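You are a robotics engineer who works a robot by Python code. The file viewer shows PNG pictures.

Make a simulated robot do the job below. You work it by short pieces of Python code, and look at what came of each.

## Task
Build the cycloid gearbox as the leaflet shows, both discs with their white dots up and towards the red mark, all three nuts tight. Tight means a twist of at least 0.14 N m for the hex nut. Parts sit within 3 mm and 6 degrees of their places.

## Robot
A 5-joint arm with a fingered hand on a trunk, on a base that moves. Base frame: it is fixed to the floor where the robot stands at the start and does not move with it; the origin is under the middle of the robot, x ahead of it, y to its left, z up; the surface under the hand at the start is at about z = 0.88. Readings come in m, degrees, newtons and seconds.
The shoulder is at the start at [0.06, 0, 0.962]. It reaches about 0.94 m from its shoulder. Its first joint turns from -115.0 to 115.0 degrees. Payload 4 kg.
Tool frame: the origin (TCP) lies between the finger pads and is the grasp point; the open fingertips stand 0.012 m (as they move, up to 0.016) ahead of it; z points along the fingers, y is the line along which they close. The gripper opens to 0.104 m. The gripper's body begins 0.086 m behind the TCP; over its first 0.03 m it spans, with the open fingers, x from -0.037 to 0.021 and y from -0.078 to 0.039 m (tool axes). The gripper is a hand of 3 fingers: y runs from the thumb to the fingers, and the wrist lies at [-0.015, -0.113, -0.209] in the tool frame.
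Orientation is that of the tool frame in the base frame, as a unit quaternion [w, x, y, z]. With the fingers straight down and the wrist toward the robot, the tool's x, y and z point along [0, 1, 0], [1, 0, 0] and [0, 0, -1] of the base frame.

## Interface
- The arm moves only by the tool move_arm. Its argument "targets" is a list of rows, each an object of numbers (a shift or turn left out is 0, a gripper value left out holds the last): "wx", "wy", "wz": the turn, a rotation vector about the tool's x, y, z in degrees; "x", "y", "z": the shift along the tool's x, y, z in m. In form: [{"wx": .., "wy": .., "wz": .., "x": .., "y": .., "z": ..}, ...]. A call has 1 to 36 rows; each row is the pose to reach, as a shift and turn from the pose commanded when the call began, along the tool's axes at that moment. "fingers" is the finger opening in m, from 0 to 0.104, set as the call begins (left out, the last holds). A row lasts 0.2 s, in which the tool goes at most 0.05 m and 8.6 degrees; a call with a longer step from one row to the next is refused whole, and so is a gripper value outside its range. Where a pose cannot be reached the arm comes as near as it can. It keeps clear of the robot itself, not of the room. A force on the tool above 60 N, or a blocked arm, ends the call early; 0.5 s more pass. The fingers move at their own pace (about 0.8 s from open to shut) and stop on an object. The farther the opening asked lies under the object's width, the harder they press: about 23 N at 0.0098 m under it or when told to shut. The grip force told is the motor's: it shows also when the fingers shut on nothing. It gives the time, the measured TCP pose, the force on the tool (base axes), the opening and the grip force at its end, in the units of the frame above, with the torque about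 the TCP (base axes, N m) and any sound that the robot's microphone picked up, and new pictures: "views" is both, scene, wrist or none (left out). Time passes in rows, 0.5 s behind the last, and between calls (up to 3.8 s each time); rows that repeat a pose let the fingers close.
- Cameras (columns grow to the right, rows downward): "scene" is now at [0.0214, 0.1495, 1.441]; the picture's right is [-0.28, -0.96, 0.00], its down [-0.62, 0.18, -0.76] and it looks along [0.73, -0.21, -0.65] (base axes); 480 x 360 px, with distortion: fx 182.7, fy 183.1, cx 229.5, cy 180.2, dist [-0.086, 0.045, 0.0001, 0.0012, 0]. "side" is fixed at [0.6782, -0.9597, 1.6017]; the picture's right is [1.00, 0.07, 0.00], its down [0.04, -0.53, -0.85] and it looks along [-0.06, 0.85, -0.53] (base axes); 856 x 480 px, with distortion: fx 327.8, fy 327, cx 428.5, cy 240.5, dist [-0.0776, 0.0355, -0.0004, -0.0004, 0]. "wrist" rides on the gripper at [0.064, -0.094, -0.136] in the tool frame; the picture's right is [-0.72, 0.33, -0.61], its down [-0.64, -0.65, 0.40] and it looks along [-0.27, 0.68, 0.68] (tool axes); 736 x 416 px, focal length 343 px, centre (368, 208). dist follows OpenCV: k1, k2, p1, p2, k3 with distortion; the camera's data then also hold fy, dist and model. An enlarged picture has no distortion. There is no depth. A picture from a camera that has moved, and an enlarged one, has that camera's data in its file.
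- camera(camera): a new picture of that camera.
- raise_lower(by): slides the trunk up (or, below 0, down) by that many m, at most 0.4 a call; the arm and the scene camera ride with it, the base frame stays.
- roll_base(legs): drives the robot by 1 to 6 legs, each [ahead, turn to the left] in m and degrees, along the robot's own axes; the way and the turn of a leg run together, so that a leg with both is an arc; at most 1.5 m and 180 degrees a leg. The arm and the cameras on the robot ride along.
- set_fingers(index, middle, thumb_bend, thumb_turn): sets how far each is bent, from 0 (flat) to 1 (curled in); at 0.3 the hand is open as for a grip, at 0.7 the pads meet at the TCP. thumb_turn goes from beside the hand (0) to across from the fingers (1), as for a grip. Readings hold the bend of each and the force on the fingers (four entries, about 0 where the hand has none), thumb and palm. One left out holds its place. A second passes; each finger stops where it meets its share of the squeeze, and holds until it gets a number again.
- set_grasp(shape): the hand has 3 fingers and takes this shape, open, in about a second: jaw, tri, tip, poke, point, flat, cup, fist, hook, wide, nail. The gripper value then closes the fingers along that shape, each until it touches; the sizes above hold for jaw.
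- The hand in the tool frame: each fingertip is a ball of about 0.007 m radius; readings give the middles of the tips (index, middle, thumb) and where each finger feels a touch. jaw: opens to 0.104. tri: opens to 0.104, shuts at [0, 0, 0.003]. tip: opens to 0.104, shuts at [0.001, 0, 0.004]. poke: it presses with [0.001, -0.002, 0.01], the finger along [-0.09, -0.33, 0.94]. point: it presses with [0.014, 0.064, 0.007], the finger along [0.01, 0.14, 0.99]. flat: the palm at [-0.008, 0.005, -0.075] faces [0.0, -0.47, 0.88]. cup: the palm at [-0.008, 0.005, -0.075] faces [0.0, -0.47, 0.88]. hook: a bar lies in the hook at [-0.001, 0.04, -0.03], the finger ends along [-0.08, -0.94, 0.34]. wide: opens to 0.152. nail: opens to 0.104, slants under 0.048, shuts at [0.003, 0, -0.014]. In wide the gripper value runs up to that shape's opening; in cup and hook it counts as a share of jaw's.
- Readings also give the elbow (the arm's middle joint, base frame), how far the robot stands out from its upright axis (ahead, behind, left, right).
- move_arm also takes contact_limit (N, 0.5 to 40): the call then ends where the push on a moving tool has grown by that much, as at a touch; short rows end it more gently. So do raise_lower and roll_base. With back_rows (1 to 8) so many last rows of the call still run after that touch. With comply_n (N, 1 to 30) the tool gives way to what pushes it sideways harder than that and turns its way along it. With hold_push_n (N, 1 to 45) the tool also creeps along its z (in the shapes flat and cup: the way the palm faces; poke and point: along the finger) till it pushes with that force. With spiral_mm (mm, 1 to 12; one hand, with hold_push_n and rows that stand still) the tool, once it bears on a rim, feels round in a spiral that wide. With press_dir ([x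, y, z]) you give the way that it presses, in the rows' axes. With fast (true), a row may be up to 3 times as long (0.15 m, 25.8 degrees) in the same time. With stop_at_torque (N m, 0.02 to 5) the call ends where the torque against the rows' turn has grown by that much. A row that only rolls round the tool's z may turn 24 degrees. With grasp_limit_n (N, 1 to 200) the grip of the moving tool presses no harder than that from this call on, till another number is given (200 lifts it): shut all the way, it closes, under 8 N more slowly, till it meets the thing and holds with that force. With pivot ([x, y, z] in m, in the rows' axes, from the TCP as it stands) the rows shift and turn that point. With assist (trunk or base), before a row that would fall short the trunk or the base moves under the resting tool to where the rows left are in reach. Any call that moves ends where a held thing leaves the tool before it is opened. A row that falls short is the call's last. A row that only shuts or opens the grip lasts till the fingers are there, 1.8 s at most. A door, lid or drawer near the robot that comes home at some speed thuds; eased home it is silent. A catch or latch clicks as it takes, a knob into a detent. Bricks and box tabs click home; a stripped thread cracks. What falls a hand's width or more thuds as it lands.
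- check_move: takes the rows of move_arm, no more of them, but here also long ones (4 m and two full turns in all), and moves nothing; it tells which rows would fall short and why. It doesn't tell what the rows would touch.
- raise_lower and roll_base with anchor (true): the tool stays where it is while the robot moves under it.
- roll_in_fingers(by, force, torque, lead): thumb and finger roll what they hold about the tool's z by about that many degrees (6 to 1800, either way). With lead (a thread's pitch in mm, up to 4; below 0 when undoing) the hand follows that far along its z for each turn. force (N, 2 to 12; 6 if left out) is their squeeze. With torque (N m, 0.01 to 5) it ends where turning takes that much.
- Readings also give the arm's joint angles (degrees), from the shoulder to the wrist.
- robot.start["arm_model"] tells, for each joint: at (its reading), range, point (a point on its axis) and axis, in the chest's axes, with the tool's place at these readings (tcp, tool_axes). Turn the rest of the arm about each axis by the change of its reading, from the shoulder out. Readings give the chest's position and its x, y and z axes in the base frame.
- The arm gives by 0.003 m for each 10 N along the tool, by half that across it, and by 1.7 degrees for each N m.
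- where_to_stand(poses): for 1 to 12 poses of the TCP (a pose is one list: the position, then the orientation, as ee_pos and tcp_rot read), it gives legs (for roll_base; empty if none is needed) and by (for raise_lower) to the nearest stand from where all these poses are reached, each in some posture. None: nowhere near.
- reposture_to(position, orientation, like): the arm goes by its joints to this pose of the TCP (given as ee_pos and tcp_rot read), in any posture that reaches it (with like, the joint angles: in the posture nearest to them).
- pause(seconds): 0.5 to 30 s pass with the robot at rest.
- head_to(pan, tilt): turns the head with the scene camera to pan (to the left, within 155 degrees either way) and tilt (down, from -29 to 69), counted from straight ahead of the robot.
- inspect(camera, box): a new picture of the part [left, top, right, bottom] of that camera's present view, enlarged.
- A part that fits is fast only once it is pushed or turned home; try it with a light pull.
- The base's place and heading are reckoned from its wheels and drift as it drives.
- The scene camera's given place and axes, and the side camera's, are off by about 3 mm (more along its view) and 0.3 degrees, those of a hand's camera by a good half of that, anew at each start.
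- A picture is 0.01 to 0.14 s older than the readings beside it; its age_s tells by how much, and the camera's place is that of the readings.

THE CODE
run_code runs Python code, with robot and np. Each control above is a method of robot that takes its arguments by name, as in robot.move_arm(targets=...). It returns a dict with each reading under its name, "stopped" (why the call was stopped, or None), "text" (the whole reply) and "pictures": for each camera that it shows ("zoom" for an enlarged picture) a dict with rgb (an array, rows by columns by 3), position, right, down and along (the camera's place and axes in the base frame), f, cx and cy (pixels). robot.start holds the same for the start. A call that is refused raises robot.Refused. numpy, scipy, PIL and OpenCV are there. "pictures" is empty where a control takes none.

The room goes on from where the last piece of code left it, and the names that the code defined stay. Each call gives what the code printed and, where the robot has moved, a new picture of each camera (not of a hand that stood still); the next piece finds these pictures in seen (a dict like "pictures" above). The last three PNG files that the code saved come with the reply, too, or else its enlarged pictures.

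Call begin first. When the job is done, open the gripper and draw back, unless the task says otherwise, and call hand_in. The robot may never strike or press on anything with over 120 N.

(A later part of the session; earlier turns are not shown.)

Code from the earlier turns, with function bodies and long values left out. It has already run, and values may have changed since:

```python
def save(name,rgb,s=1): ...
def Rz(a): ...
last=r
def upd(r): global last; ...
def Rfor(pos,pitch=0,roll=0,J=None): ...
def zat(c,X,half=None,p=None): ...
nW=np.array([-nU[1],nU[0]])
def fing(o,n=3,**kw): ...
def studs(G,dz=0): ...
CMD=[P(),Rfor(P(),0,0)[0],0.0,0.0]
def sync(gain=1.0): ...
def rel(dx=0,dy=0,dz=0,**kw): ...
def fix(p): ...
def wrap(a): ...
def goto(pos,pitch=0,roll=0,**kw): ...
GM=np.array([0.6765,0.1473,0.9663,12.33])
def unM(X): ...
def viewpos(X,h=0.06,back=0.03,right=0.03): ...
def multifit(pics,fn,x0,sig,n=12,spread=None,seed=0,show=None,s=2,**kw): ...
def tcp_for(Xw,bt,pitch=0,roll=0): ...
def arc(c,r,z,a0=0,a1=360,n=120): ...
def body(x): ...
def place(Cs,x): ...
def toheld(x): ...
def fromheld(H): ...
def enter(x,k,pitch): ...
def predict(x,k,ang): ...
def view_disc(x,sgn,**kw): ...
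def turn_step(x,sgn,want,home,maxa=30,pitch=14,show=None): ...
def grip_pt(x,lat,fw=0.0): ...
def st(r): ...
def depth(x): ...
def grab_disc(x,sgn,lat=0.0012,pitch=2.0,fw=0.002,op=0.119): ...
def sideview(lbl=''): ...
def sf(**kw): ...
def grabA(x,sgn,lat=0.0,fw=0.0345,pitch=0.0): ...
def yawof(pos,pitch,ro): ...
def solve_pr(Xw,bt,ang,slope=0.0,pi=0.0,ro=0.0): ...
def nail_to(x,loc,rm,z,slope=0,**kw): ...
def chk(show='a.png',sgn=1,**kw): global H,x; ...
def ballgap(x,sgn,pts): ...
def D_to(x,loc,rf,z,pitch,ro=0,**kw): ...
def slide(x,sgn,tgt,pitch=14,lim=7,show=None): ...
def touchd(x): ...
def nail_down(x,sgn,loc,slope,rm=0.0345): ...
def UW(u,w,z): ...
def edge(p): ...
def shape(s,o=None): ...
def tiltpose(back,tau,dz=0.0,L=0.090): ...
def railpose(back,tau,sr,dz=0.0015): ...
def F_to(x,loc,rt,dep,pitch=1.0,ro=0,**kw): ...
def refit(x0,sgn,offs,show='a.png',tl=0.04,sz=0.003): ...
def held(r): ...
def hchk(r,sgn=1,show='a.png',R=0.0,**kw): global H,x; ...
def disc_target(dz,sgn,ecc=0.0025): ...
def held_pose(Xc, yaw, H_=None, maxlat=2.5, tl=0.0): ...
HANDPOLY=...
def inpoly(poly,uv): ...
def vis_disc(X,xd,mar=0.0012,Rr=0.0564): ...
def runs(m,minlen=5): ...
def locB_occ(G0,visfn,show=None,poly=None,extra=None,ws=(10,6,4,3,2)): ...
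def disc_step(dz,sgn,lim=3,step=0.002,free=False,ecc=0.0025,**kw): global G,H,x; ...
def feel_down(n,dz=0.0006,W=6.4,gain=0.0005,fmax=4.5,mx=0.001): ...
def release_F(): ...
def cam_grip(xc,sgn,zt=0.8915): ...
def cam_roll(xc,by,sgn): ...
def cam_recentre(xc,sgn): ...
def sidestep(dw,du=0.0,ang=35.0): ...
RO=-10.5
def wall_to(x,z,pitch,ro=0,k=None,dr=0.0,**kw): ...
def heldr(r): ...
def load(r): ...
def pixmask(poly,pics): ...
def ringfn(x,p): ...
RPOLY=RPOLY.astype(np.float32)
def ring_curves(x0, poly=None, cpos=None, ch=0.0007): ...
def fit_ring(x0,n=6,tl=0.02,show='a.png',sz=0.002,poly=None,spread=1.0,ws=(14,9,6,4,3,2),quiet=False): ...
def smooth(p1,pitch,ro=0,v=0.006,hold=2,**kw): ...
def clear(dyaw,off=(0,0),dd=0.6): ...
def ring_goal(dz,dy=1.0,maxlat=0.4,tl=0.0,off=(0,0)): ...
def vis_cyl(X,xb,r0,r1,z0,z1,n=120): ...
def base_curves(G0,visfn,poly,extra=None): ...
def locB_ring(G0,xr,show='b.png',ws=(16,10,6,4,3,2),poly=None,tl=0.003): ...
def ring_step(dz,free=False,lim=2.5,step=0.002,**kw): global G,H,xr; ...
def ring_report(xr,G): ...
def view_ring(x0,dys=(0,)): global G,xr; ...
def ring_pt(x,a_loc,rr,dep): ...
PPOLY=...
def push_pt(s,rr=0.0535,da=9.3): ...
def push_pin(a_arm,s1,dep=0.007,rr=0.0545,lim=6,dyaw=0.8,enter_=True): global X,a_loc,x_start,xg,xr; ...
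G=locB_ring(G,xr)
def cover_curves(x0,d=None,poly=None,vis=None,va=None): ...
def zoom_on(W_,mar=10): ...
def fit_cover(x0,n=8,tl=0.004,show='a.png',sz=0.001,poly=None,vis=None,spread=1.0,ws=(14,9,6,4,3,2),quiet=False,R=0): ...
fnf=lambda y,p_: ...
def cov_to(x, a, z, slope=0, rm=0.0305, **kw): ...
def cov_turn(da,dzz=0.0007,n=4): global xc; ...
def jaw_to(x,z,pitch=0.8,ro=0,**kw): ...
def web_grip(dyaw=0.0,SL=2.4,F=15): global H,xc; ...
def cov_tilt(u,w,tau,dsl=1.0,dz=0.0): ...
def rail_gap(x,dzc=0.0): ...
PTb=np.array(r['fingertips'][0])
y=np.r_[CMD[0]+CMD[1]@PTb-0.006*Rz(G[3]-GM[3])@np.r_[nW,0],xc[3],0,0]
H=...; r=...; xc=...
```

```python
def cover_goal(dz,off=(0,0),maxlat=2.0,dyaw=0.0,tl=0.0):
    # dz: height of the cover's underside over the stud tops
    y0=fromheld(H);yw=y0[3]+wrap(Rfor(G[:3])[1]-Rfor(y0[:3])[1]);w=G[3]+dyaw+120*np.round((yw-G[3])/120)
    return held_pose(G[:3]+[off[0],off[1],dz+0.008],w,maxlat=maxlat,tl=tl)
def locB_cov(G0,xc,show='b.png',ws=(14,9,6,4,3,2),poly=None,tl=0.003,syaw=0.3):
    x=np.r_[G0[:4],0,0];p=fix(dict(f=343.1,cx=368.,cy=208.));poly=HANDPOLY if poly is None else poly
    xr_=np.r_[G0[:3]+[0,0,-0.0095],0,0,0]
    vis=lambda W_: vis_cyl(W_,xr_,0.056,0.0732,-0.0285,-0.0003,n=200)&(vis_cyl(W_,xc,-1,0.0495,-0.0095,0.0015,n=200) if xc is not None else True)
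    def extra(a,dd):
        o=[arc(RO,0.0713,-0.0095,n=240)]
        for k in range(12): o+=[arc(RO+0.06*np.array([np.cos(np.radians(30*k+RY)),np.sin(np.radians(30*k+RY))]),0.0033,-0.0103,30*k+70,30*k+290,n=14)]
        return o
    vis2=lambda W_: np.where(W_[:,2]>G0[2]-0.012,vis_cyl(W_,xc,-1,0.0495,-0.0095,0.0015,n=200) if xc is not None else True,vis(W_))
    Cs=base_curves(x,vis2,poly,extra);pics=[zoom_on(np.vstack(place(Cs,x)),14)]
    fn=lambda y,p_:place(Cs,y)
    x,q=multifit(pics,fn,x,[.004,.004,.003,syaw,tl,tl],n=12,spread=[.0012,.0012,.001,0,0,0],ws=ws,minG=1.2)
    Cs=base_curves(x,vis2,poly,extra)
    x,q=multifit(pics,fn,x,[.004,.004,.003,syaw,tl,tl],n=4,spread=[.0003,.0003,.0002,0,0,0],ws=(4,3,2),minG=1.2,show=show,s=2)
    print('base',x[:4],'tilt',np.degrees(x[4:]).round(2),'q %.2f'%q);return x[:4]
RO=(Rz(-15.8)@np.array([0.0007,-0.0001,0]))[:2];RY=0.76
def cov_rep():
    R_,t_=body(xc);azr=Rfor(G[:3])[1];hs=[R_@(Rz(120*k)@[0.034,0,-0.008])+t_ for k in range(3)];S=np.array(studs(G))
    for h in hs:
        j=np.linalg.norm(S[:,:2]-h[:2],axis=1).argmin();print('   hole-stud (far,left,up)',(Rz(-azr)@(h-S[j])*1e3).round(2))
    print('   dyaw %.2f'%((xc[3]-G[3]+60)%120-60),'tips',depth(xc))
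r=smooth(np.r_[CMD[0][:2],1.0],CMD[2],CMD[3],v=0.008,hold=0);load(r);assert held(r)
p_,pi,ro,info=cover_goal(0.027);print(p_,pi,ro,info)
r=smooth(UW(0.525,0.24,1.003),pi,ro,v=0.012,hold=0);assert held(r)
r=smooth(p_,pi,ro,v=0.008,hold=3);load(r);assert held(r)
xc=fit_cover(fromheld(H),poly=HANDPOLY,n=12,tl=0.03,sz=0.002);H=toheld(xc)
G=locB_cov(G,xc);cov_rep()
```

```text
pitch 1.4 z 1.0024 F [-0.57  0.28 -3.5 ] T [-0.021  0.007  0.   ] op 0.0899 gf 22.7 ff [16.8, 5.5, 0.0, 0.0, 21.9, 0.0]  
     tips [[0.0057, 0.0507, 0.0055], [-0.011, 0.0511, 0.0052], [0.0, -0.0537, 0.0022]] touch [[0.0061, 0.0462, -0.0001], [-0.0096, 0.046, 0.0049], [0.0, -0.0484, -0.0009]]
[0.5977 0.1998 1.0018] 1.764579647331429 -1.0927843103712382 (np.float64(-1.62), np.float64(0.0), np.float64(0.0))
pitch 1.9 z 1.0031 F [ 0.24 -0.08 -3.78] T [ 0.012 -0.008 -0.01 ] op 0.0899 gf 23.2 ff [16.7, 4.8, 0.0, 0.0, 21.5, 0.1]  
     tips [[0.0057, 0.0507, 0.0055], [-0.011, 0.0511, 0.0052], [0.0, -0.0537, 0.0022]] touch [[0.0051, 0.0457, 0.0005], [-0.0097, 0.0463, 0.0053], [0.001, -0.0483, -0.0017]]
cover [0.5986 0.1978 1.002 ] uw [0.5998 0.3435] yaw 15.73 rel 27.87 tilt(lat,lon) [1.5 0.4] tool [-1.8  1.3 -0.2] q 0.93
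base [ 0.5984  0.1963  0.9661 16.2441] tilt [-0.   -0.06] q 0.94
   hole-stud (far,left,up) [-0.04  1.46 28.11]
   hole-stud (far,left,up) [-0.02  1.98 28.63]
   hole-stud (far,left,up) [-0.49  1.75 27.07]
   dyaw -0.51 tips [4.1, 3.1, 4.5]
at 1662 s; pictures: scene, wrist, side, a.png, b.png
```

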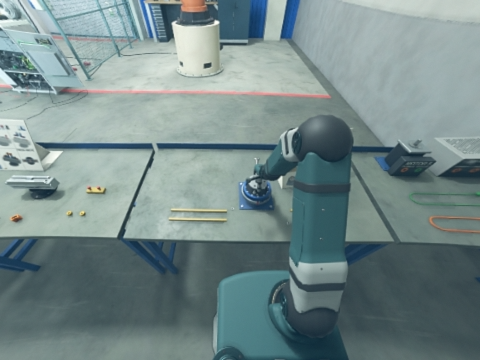

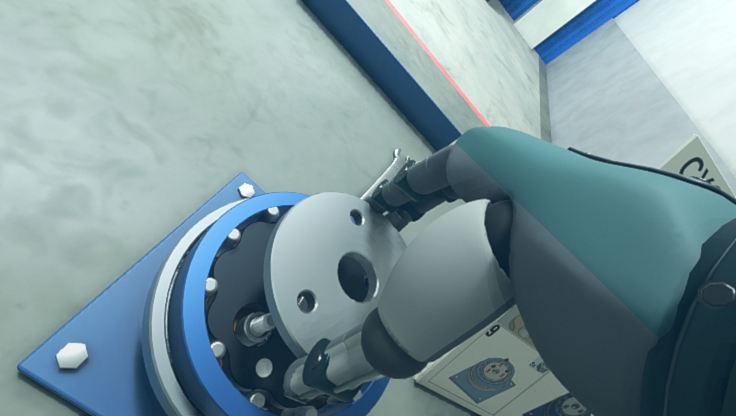

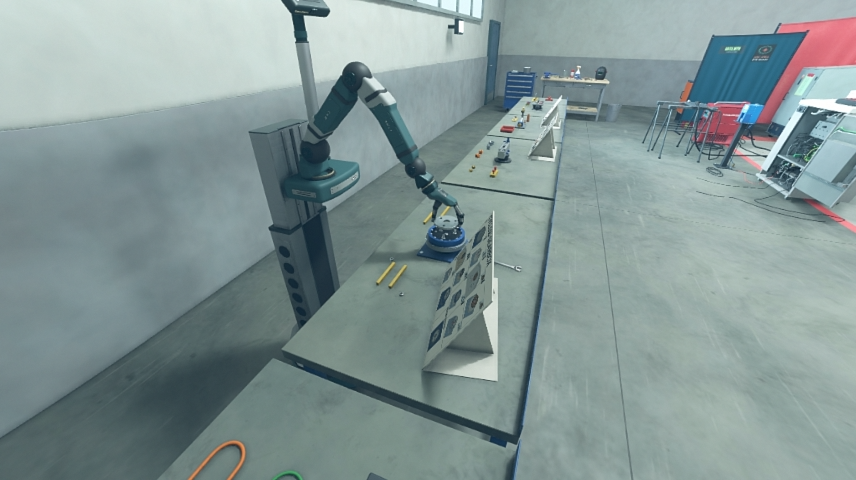

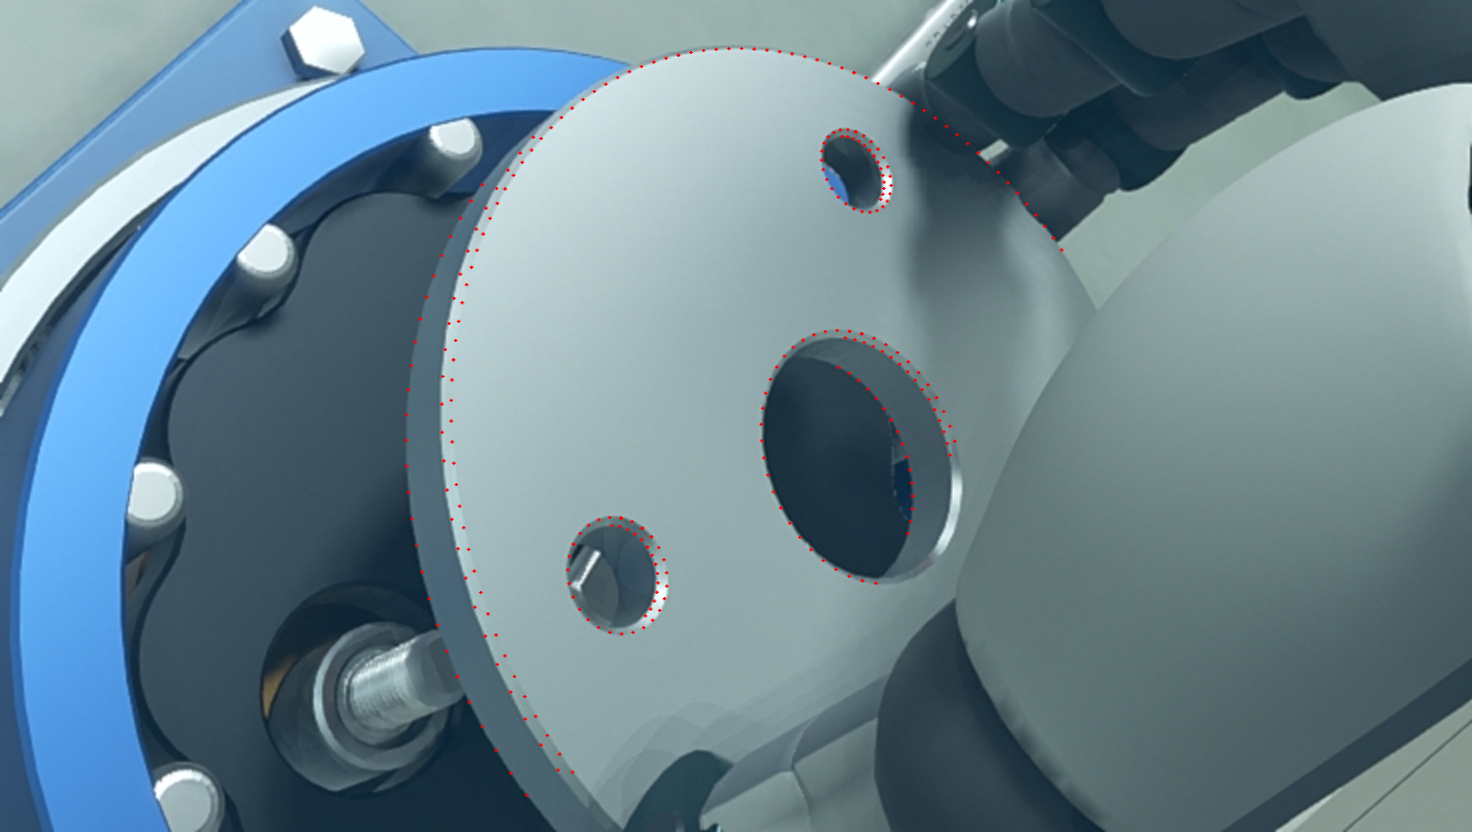

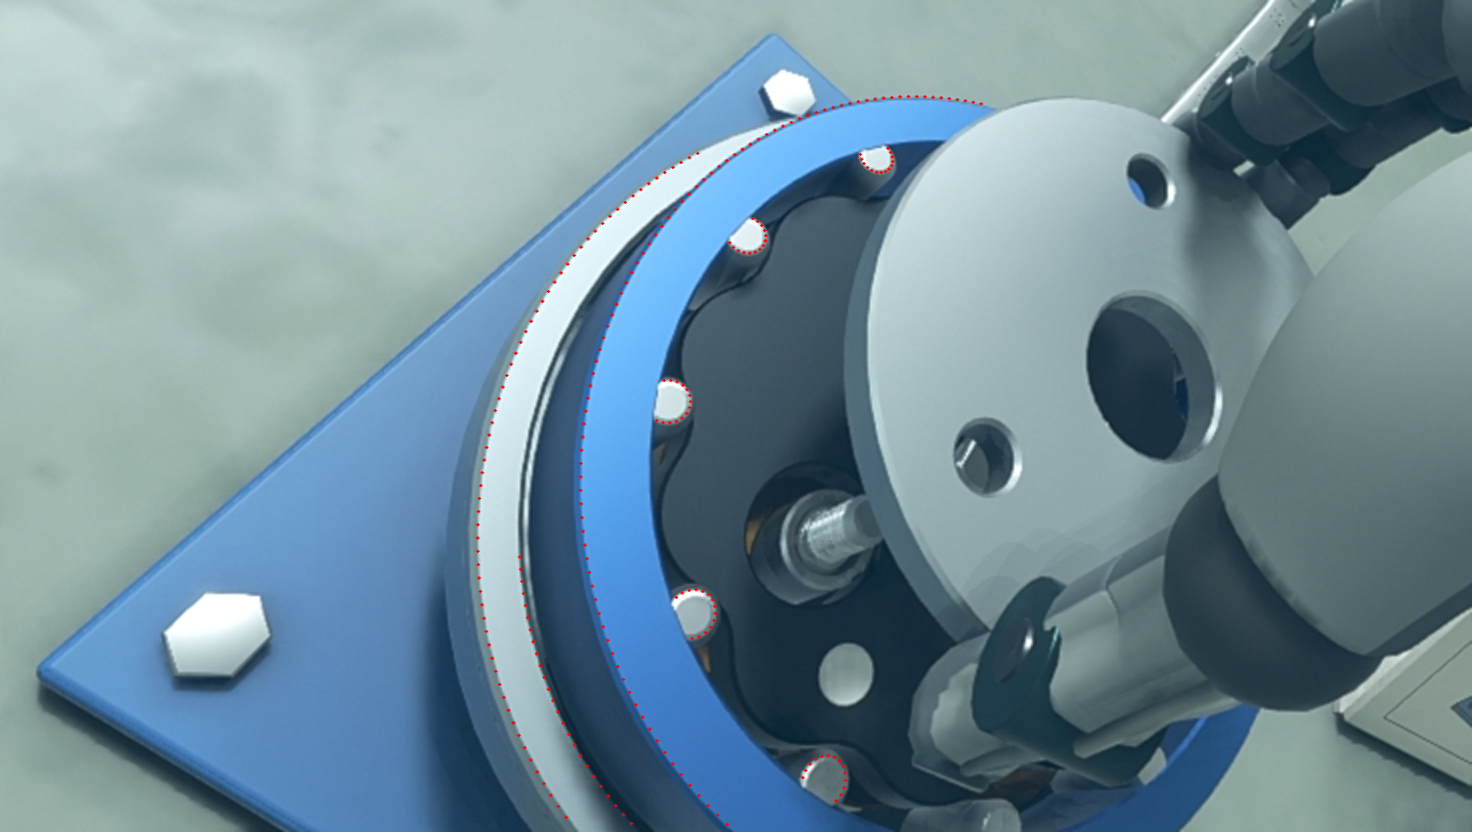

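```python
G[3]=16.0
def cov_step(dz,free=False,lim=2.5,step=0.001,**kw):
    global G,xc,H
    p_,pi,ro,info=cover_goal(dz,**kw)
    r=smooth(p_,pi,ro,v=0.004,hold=3) if free else goto(p_,pi,ro,step=step,astep=0.5,contact_limit=lim,gain=0,quiet=True,hold=2)
    load(r)
    xc=fit_cover(fromheld(H),poly=HANDPOLY,n=12,tl=0.03,sz=0.002);H=toheld(xc)
    g3=G[3];G=locB_cov(G,xc,ws=(9,6,4,3,2));G[3]=g3;cov_rep();return r
r=cov_step(0.005,free=True)
```

```text
pitch 2.1 z 0.9793 F [ 0.41 -0.43 -4.2 ] T [-0.039 -0.008  0.02 ] op 0.0899 gf 23.3 ff [16.7, 4.8, 0.0, 0.0, 21.5, 0.1]  
     tips [[0.0057, 0.0507, 0.0055], [-0.011, 0.0511, 0.0052], [0.0, -0.0537, 0.0022]] touch [[0.0047, 0.0459, 0.0011], [-0.0097, 0.0464, 0.0055], [0.0008, -0.0472, -0.0007]]
cover [0.5983 0.1964 0.9792] uw [0.6008 0.344 ] yaw 15.97 rel 28.25 tilt(lat,lon) [1.3 0.1] tool [-1.7  1.2 -0.3] q 0.93
base [ 0.5987  0.1963  0.9653 16.0402] tilt [ 0.06 -0.12] q 0.96
   hole-stud (far,left,up) [-0.36  0.18  6.23]
   hole-stud (far,left,up) [-0.36  0.21  6.42]
   hole-stud (far,left,up) [-0.39  0.21  5.15]
   dyaw -0.03 tips [4.1, 3.1, 4.8]
at 1664 s; pictures: scene, wrist, side, a.png, b.png
```

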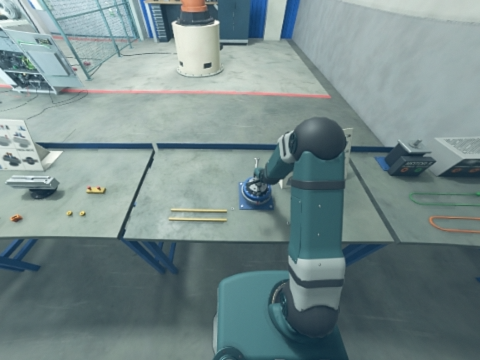

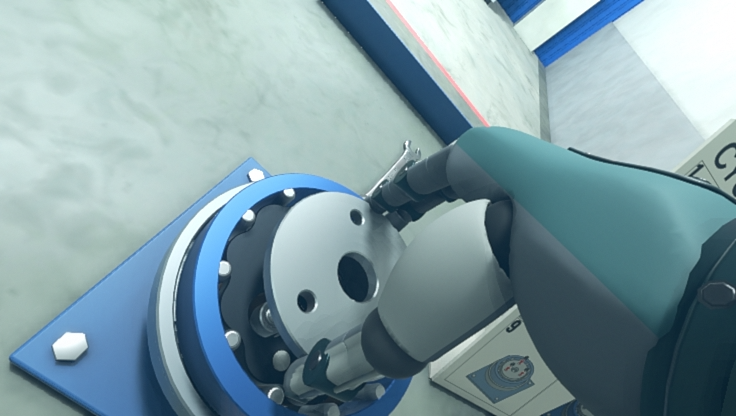

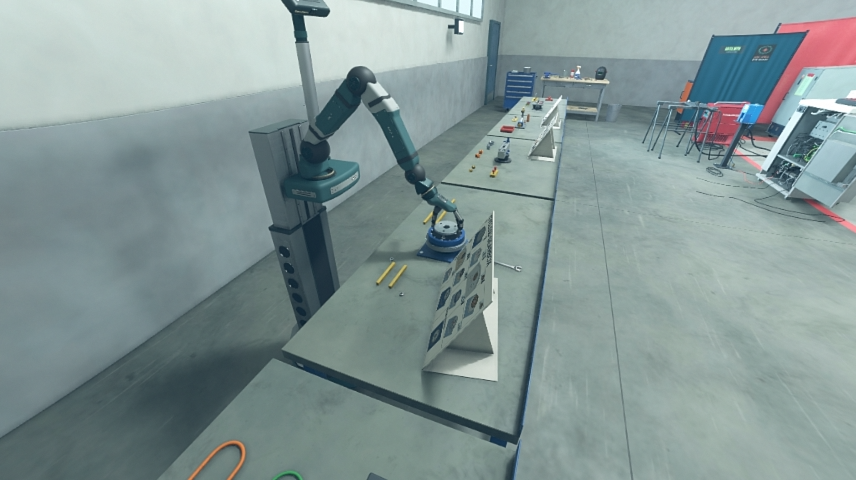

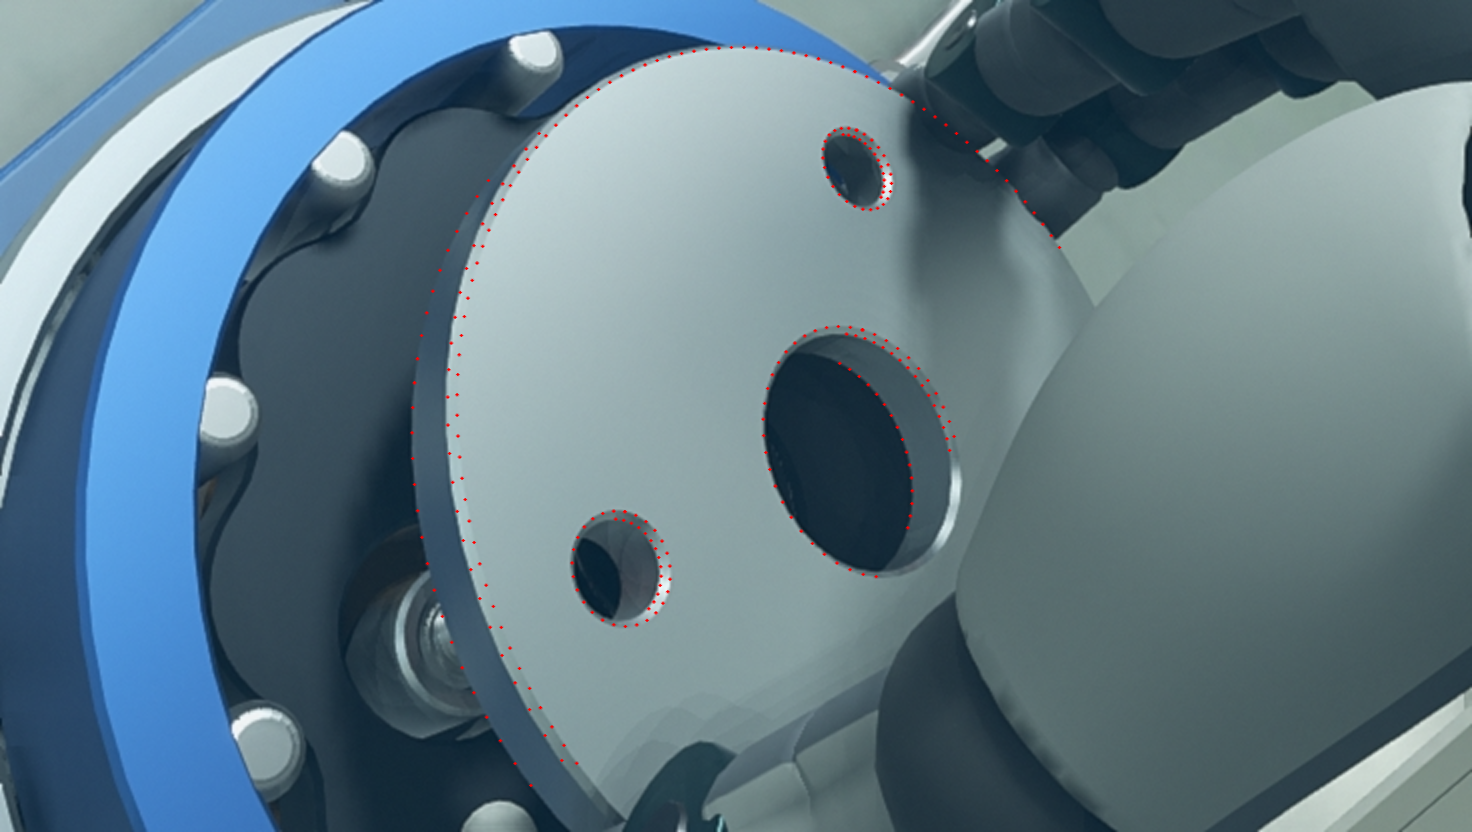

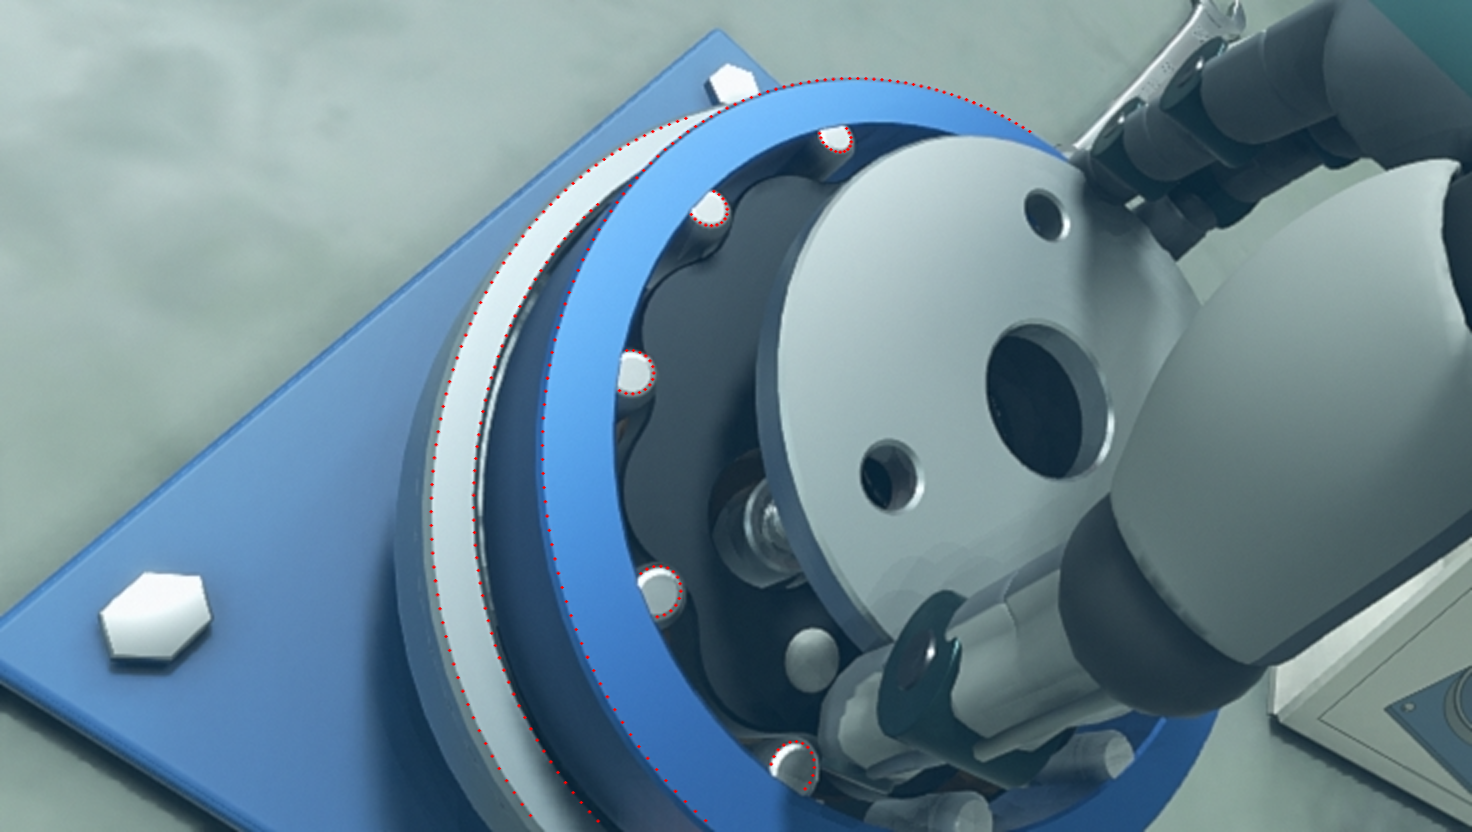

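```python
r=cov_step(-0.006,lim=3)
save('c.png',sideview(),2)
```

```text
pitch 2.2 z 0.9683 F [ 0.39  0.08 -2.2 ] T [ 0.017  0.065 -0.04 ] op 0.0891 gf 23.0 ff [17.0, 4.2, 0.0, 0.0, 22.8, 0.1] stopped in row 13: the force on the tool changed by as much as was asked; the commanded pose now lies on the row's line, as far along as the tool got 
     tips [[0.0073, 0.0513, 0.0047], [-0.0103, 0.0509, 0.0035], [0.0, -0.0537, 0.0022]] touch [[0.0065, 0.0464, 0.0011], [-0.0106, 0.0456, 0.0041], [0.0013, -0.0488, 0.0001]]
cover [0.5987 0.1966 0.9687] uw [0.6009 0.3443] yaw 16.28 rel 28.53 tilt(lat,lon) [-0.9 -0.3] tool [-1.3  1.2 -0.4] q 0.95
base [ 0.5981  0.1965  0.9652 16.0945] tilt [ 0.04 -0.13] q 0.90
   hole-stud (far,left,up) [ 0.59  0.34 -4.68]
   hole-stud (far,left,up) [ 0.58  0.05 -5.04]
   hole-stud (far,left,up) [ 0.83  0.19 -4.03]
   dyaw 0.28 tips [3.3, 2.1, 4.5]
at 1667 s; pictures: scene, wrist, side, a.png, b.png, c.png
```

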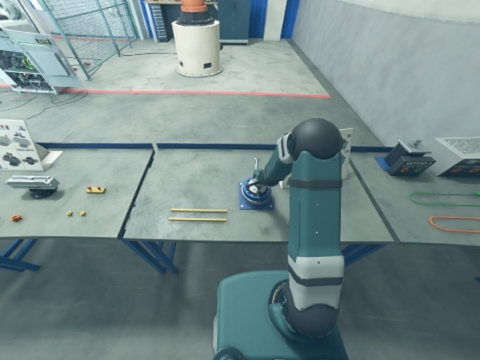

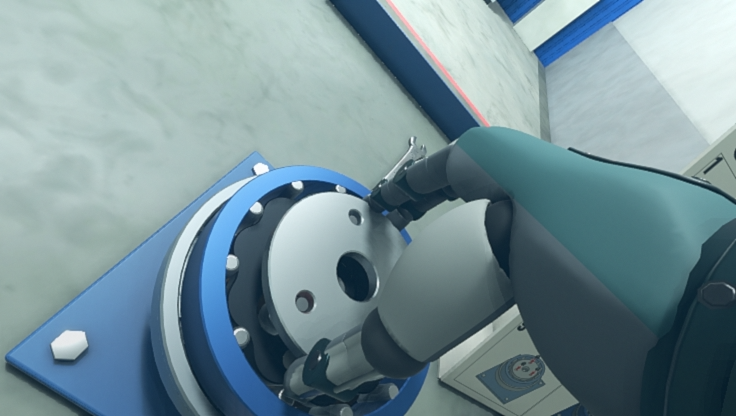

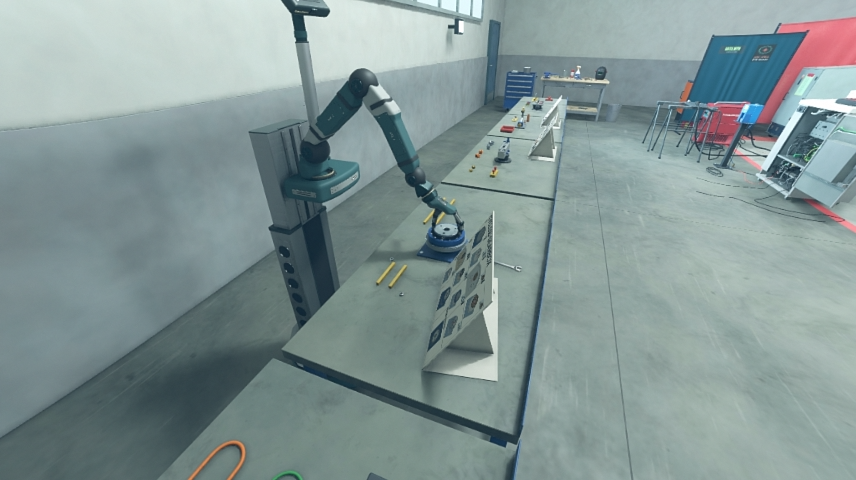

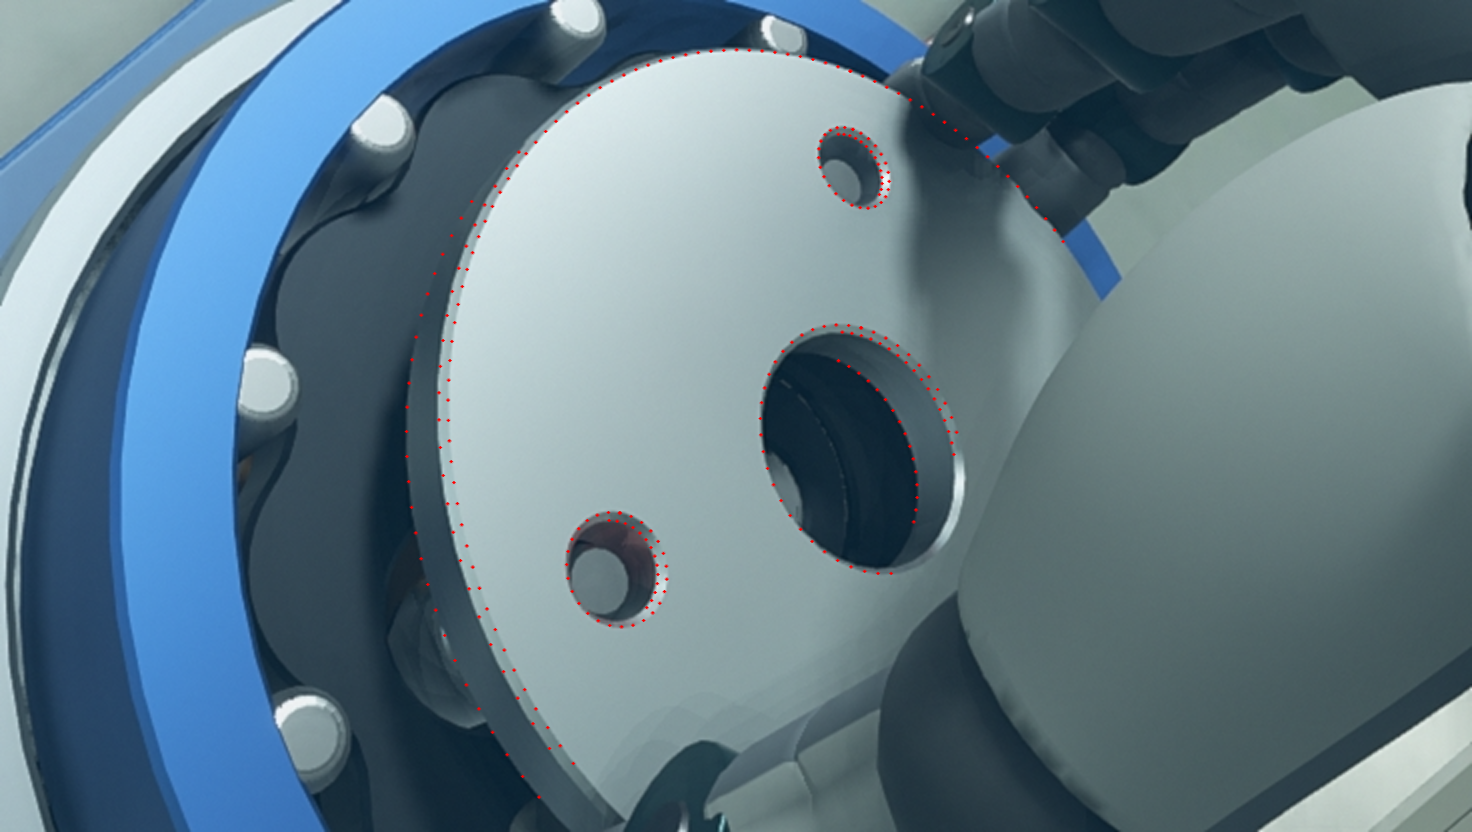

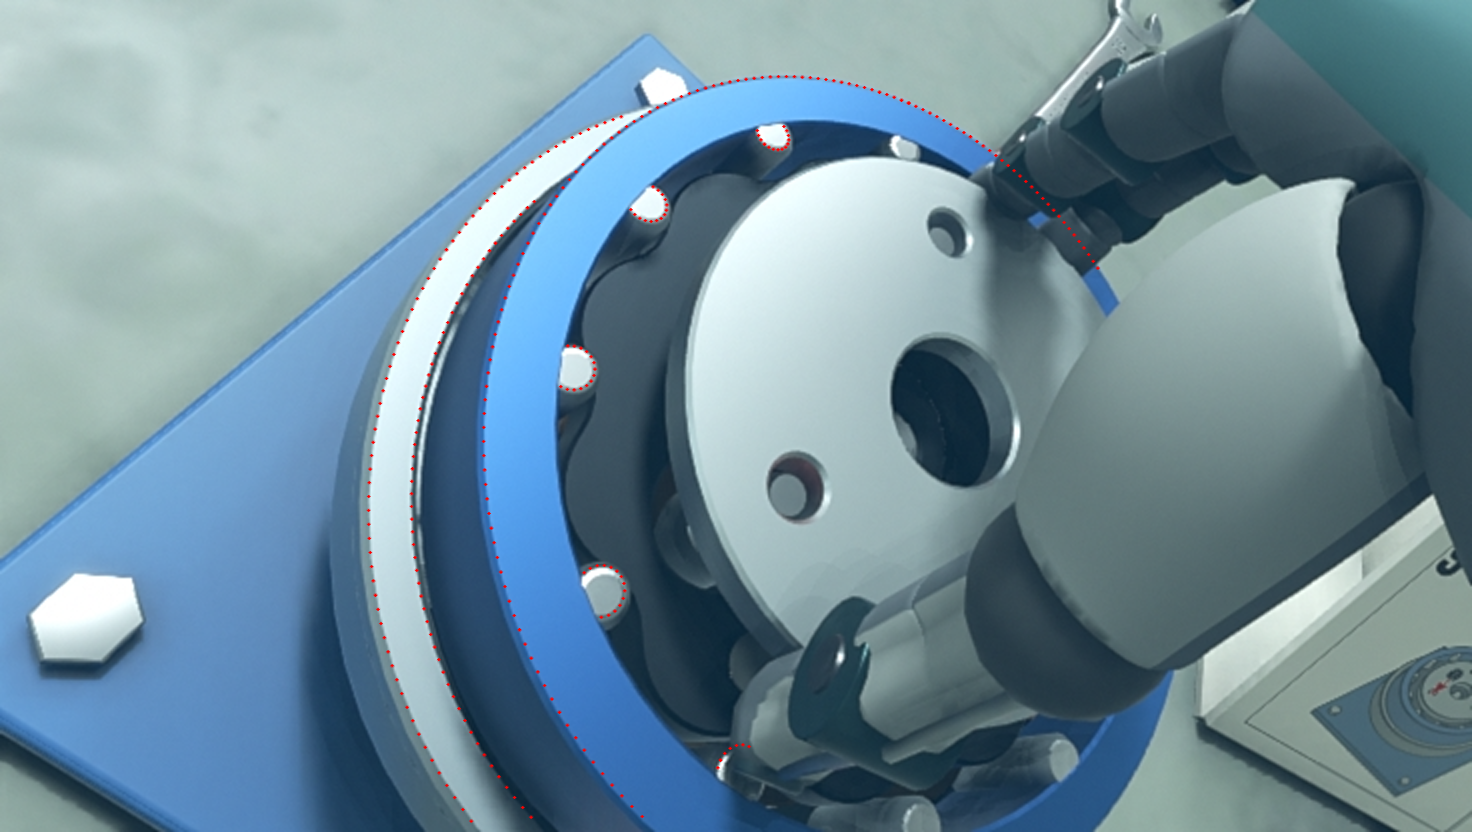

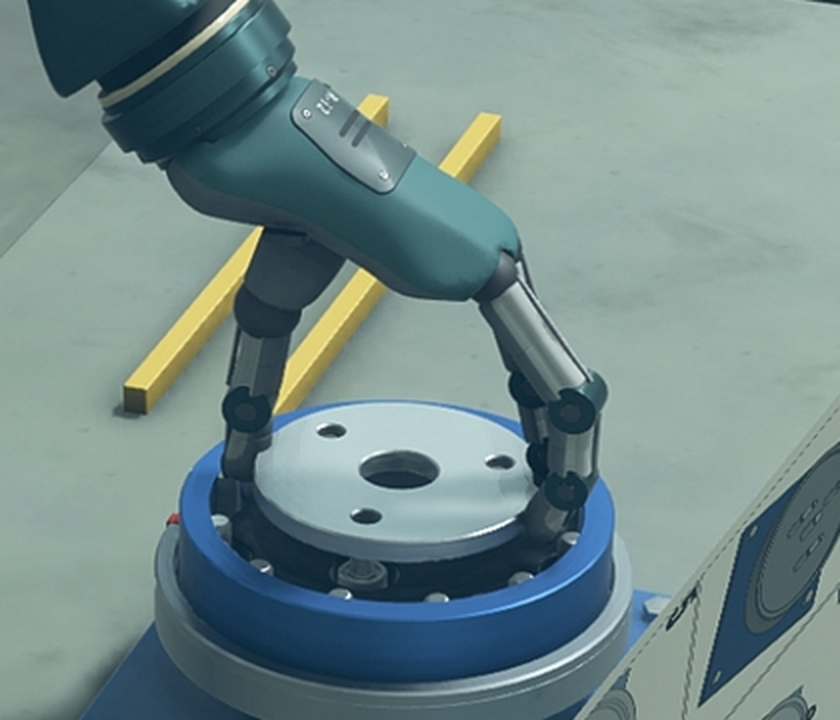

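```python
eF=Rz(Rfor(G[:3])[1])@[1,0,0]
r=goto(CMD[0]-0.0003*eF+[0,0,-0.002],CMD[2],CMD[3],step=0.0007,contact_limit=3,gain=0,hold=2,quiet=True);load(r)
r=fing(0.08,4,grasp_limit_n=6);load(r)
r=fing(0.099,5,grasp_limit_n=200);load(r)
r=rel(dz=0.03,step=0.003,gain=0,quiet=True)
r=goto(viewpos(G[:3],0.10,0.04,0.05),0,0,step=0.015,astep=3,hold=3);sync()
r=fing(0.04,5)
G=locB_cov(G,np.r_[G[:3]+[0,0,-0.0085],G[3],0,0],poly=RPOLY)
xc=fit_cover(np.r_[G[:3]+[0,0,-0.0085],G[3],0,0],poly=RPOLY,n=20,tl=0.03,sz=0.003);cov_rep()
save('c.png',zat('side',unM(G[:3]-[0,0,0.02]),72)['rgb'],1.6)
```

```text
pitch 2.2 z 0.9683 F [-0.67  0.27 -2.4 ] T [0.005 0.073 0.03 ] op 0.0891 gf 21.7 ff [16.4, 4.4, 0.0, 0.1, 22.2, 0.0] stopped in row 3: the force on the tool changed by as much as was asked; the commanded pose now lies on the row's line, as far along as the tool got 
     tips [[0.006, 0.0509, 0.0049], [-0.0103, 0.0509, 0.0035], [0.0, -0.0537, 0.0022]] touch [[0.0061, 0.0463, 0.0007], [-0.0097, 0.0463, 0.0039], [0.0008, -0.0489, -0.0003]]
pitch 2.2 z 0.9703 F [-2.18 -0.07 -1.54] T [-0.015  0.068  0.03 ] op 0.0917 gf 6.4 ff [0.3, 0.0, 0.1, 0.1, 7.2, 0.0]  
     tips [[0.0057, 0.0454, 0.007], [-0.0105, 0.0515, 0.0046], [0.0, -0.0504, 0.0029]] touch [[0.006, 0.0451, 0.0127], None, [0.0012, -0.048, 0.0054]]
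pitch 2.4 z 0.9702 F [-1.28  0.    0.51] T [ 0.002 -0.01   0.03 ] op 0.0955 gf 0.1 ff [0.0, 0.0, 0.0, 0.0, 0.1, 0.0]  
     tips [[0.0059, 0.0561, 0.0044], [-0.0108, 0.0565, 0.0044], [-0.0003, -0.0576, 0.0019]] touch None
t 1675.8 pos [0.5486 0.1556 1.0664] pitch/roll/az -0.2 -0.2 -18.0 F [-0.02, 0.27, -0.15] op 0.0954 gf 0.0   
base [ 0.5993  0.1967  0.9677 16.0393] tilt [-0.03 -0.03] q 0.89
cover [0.6004 0.1967 0.9586] uw [0.602  0.3442] yaw 15.75 rel 27.86 tilt(lat,lon) [ 0.1 -0.4] tool [ 55.1  37.1 107.6] q 0.89
   hole-stud (far,left,up) [  1.2    0.09 -16.91]
   hole-stud (far,left,up) [  1.21   0.39 -17.29]
   hole-stud (far,left,up) [  0.95   0.25 -17.19]
   dyaw -0.29 tips [-103.5, -103.7, -105.8]
at 1678 s; pictures: scene, wrist, side, b.png, a.png, c.png
```

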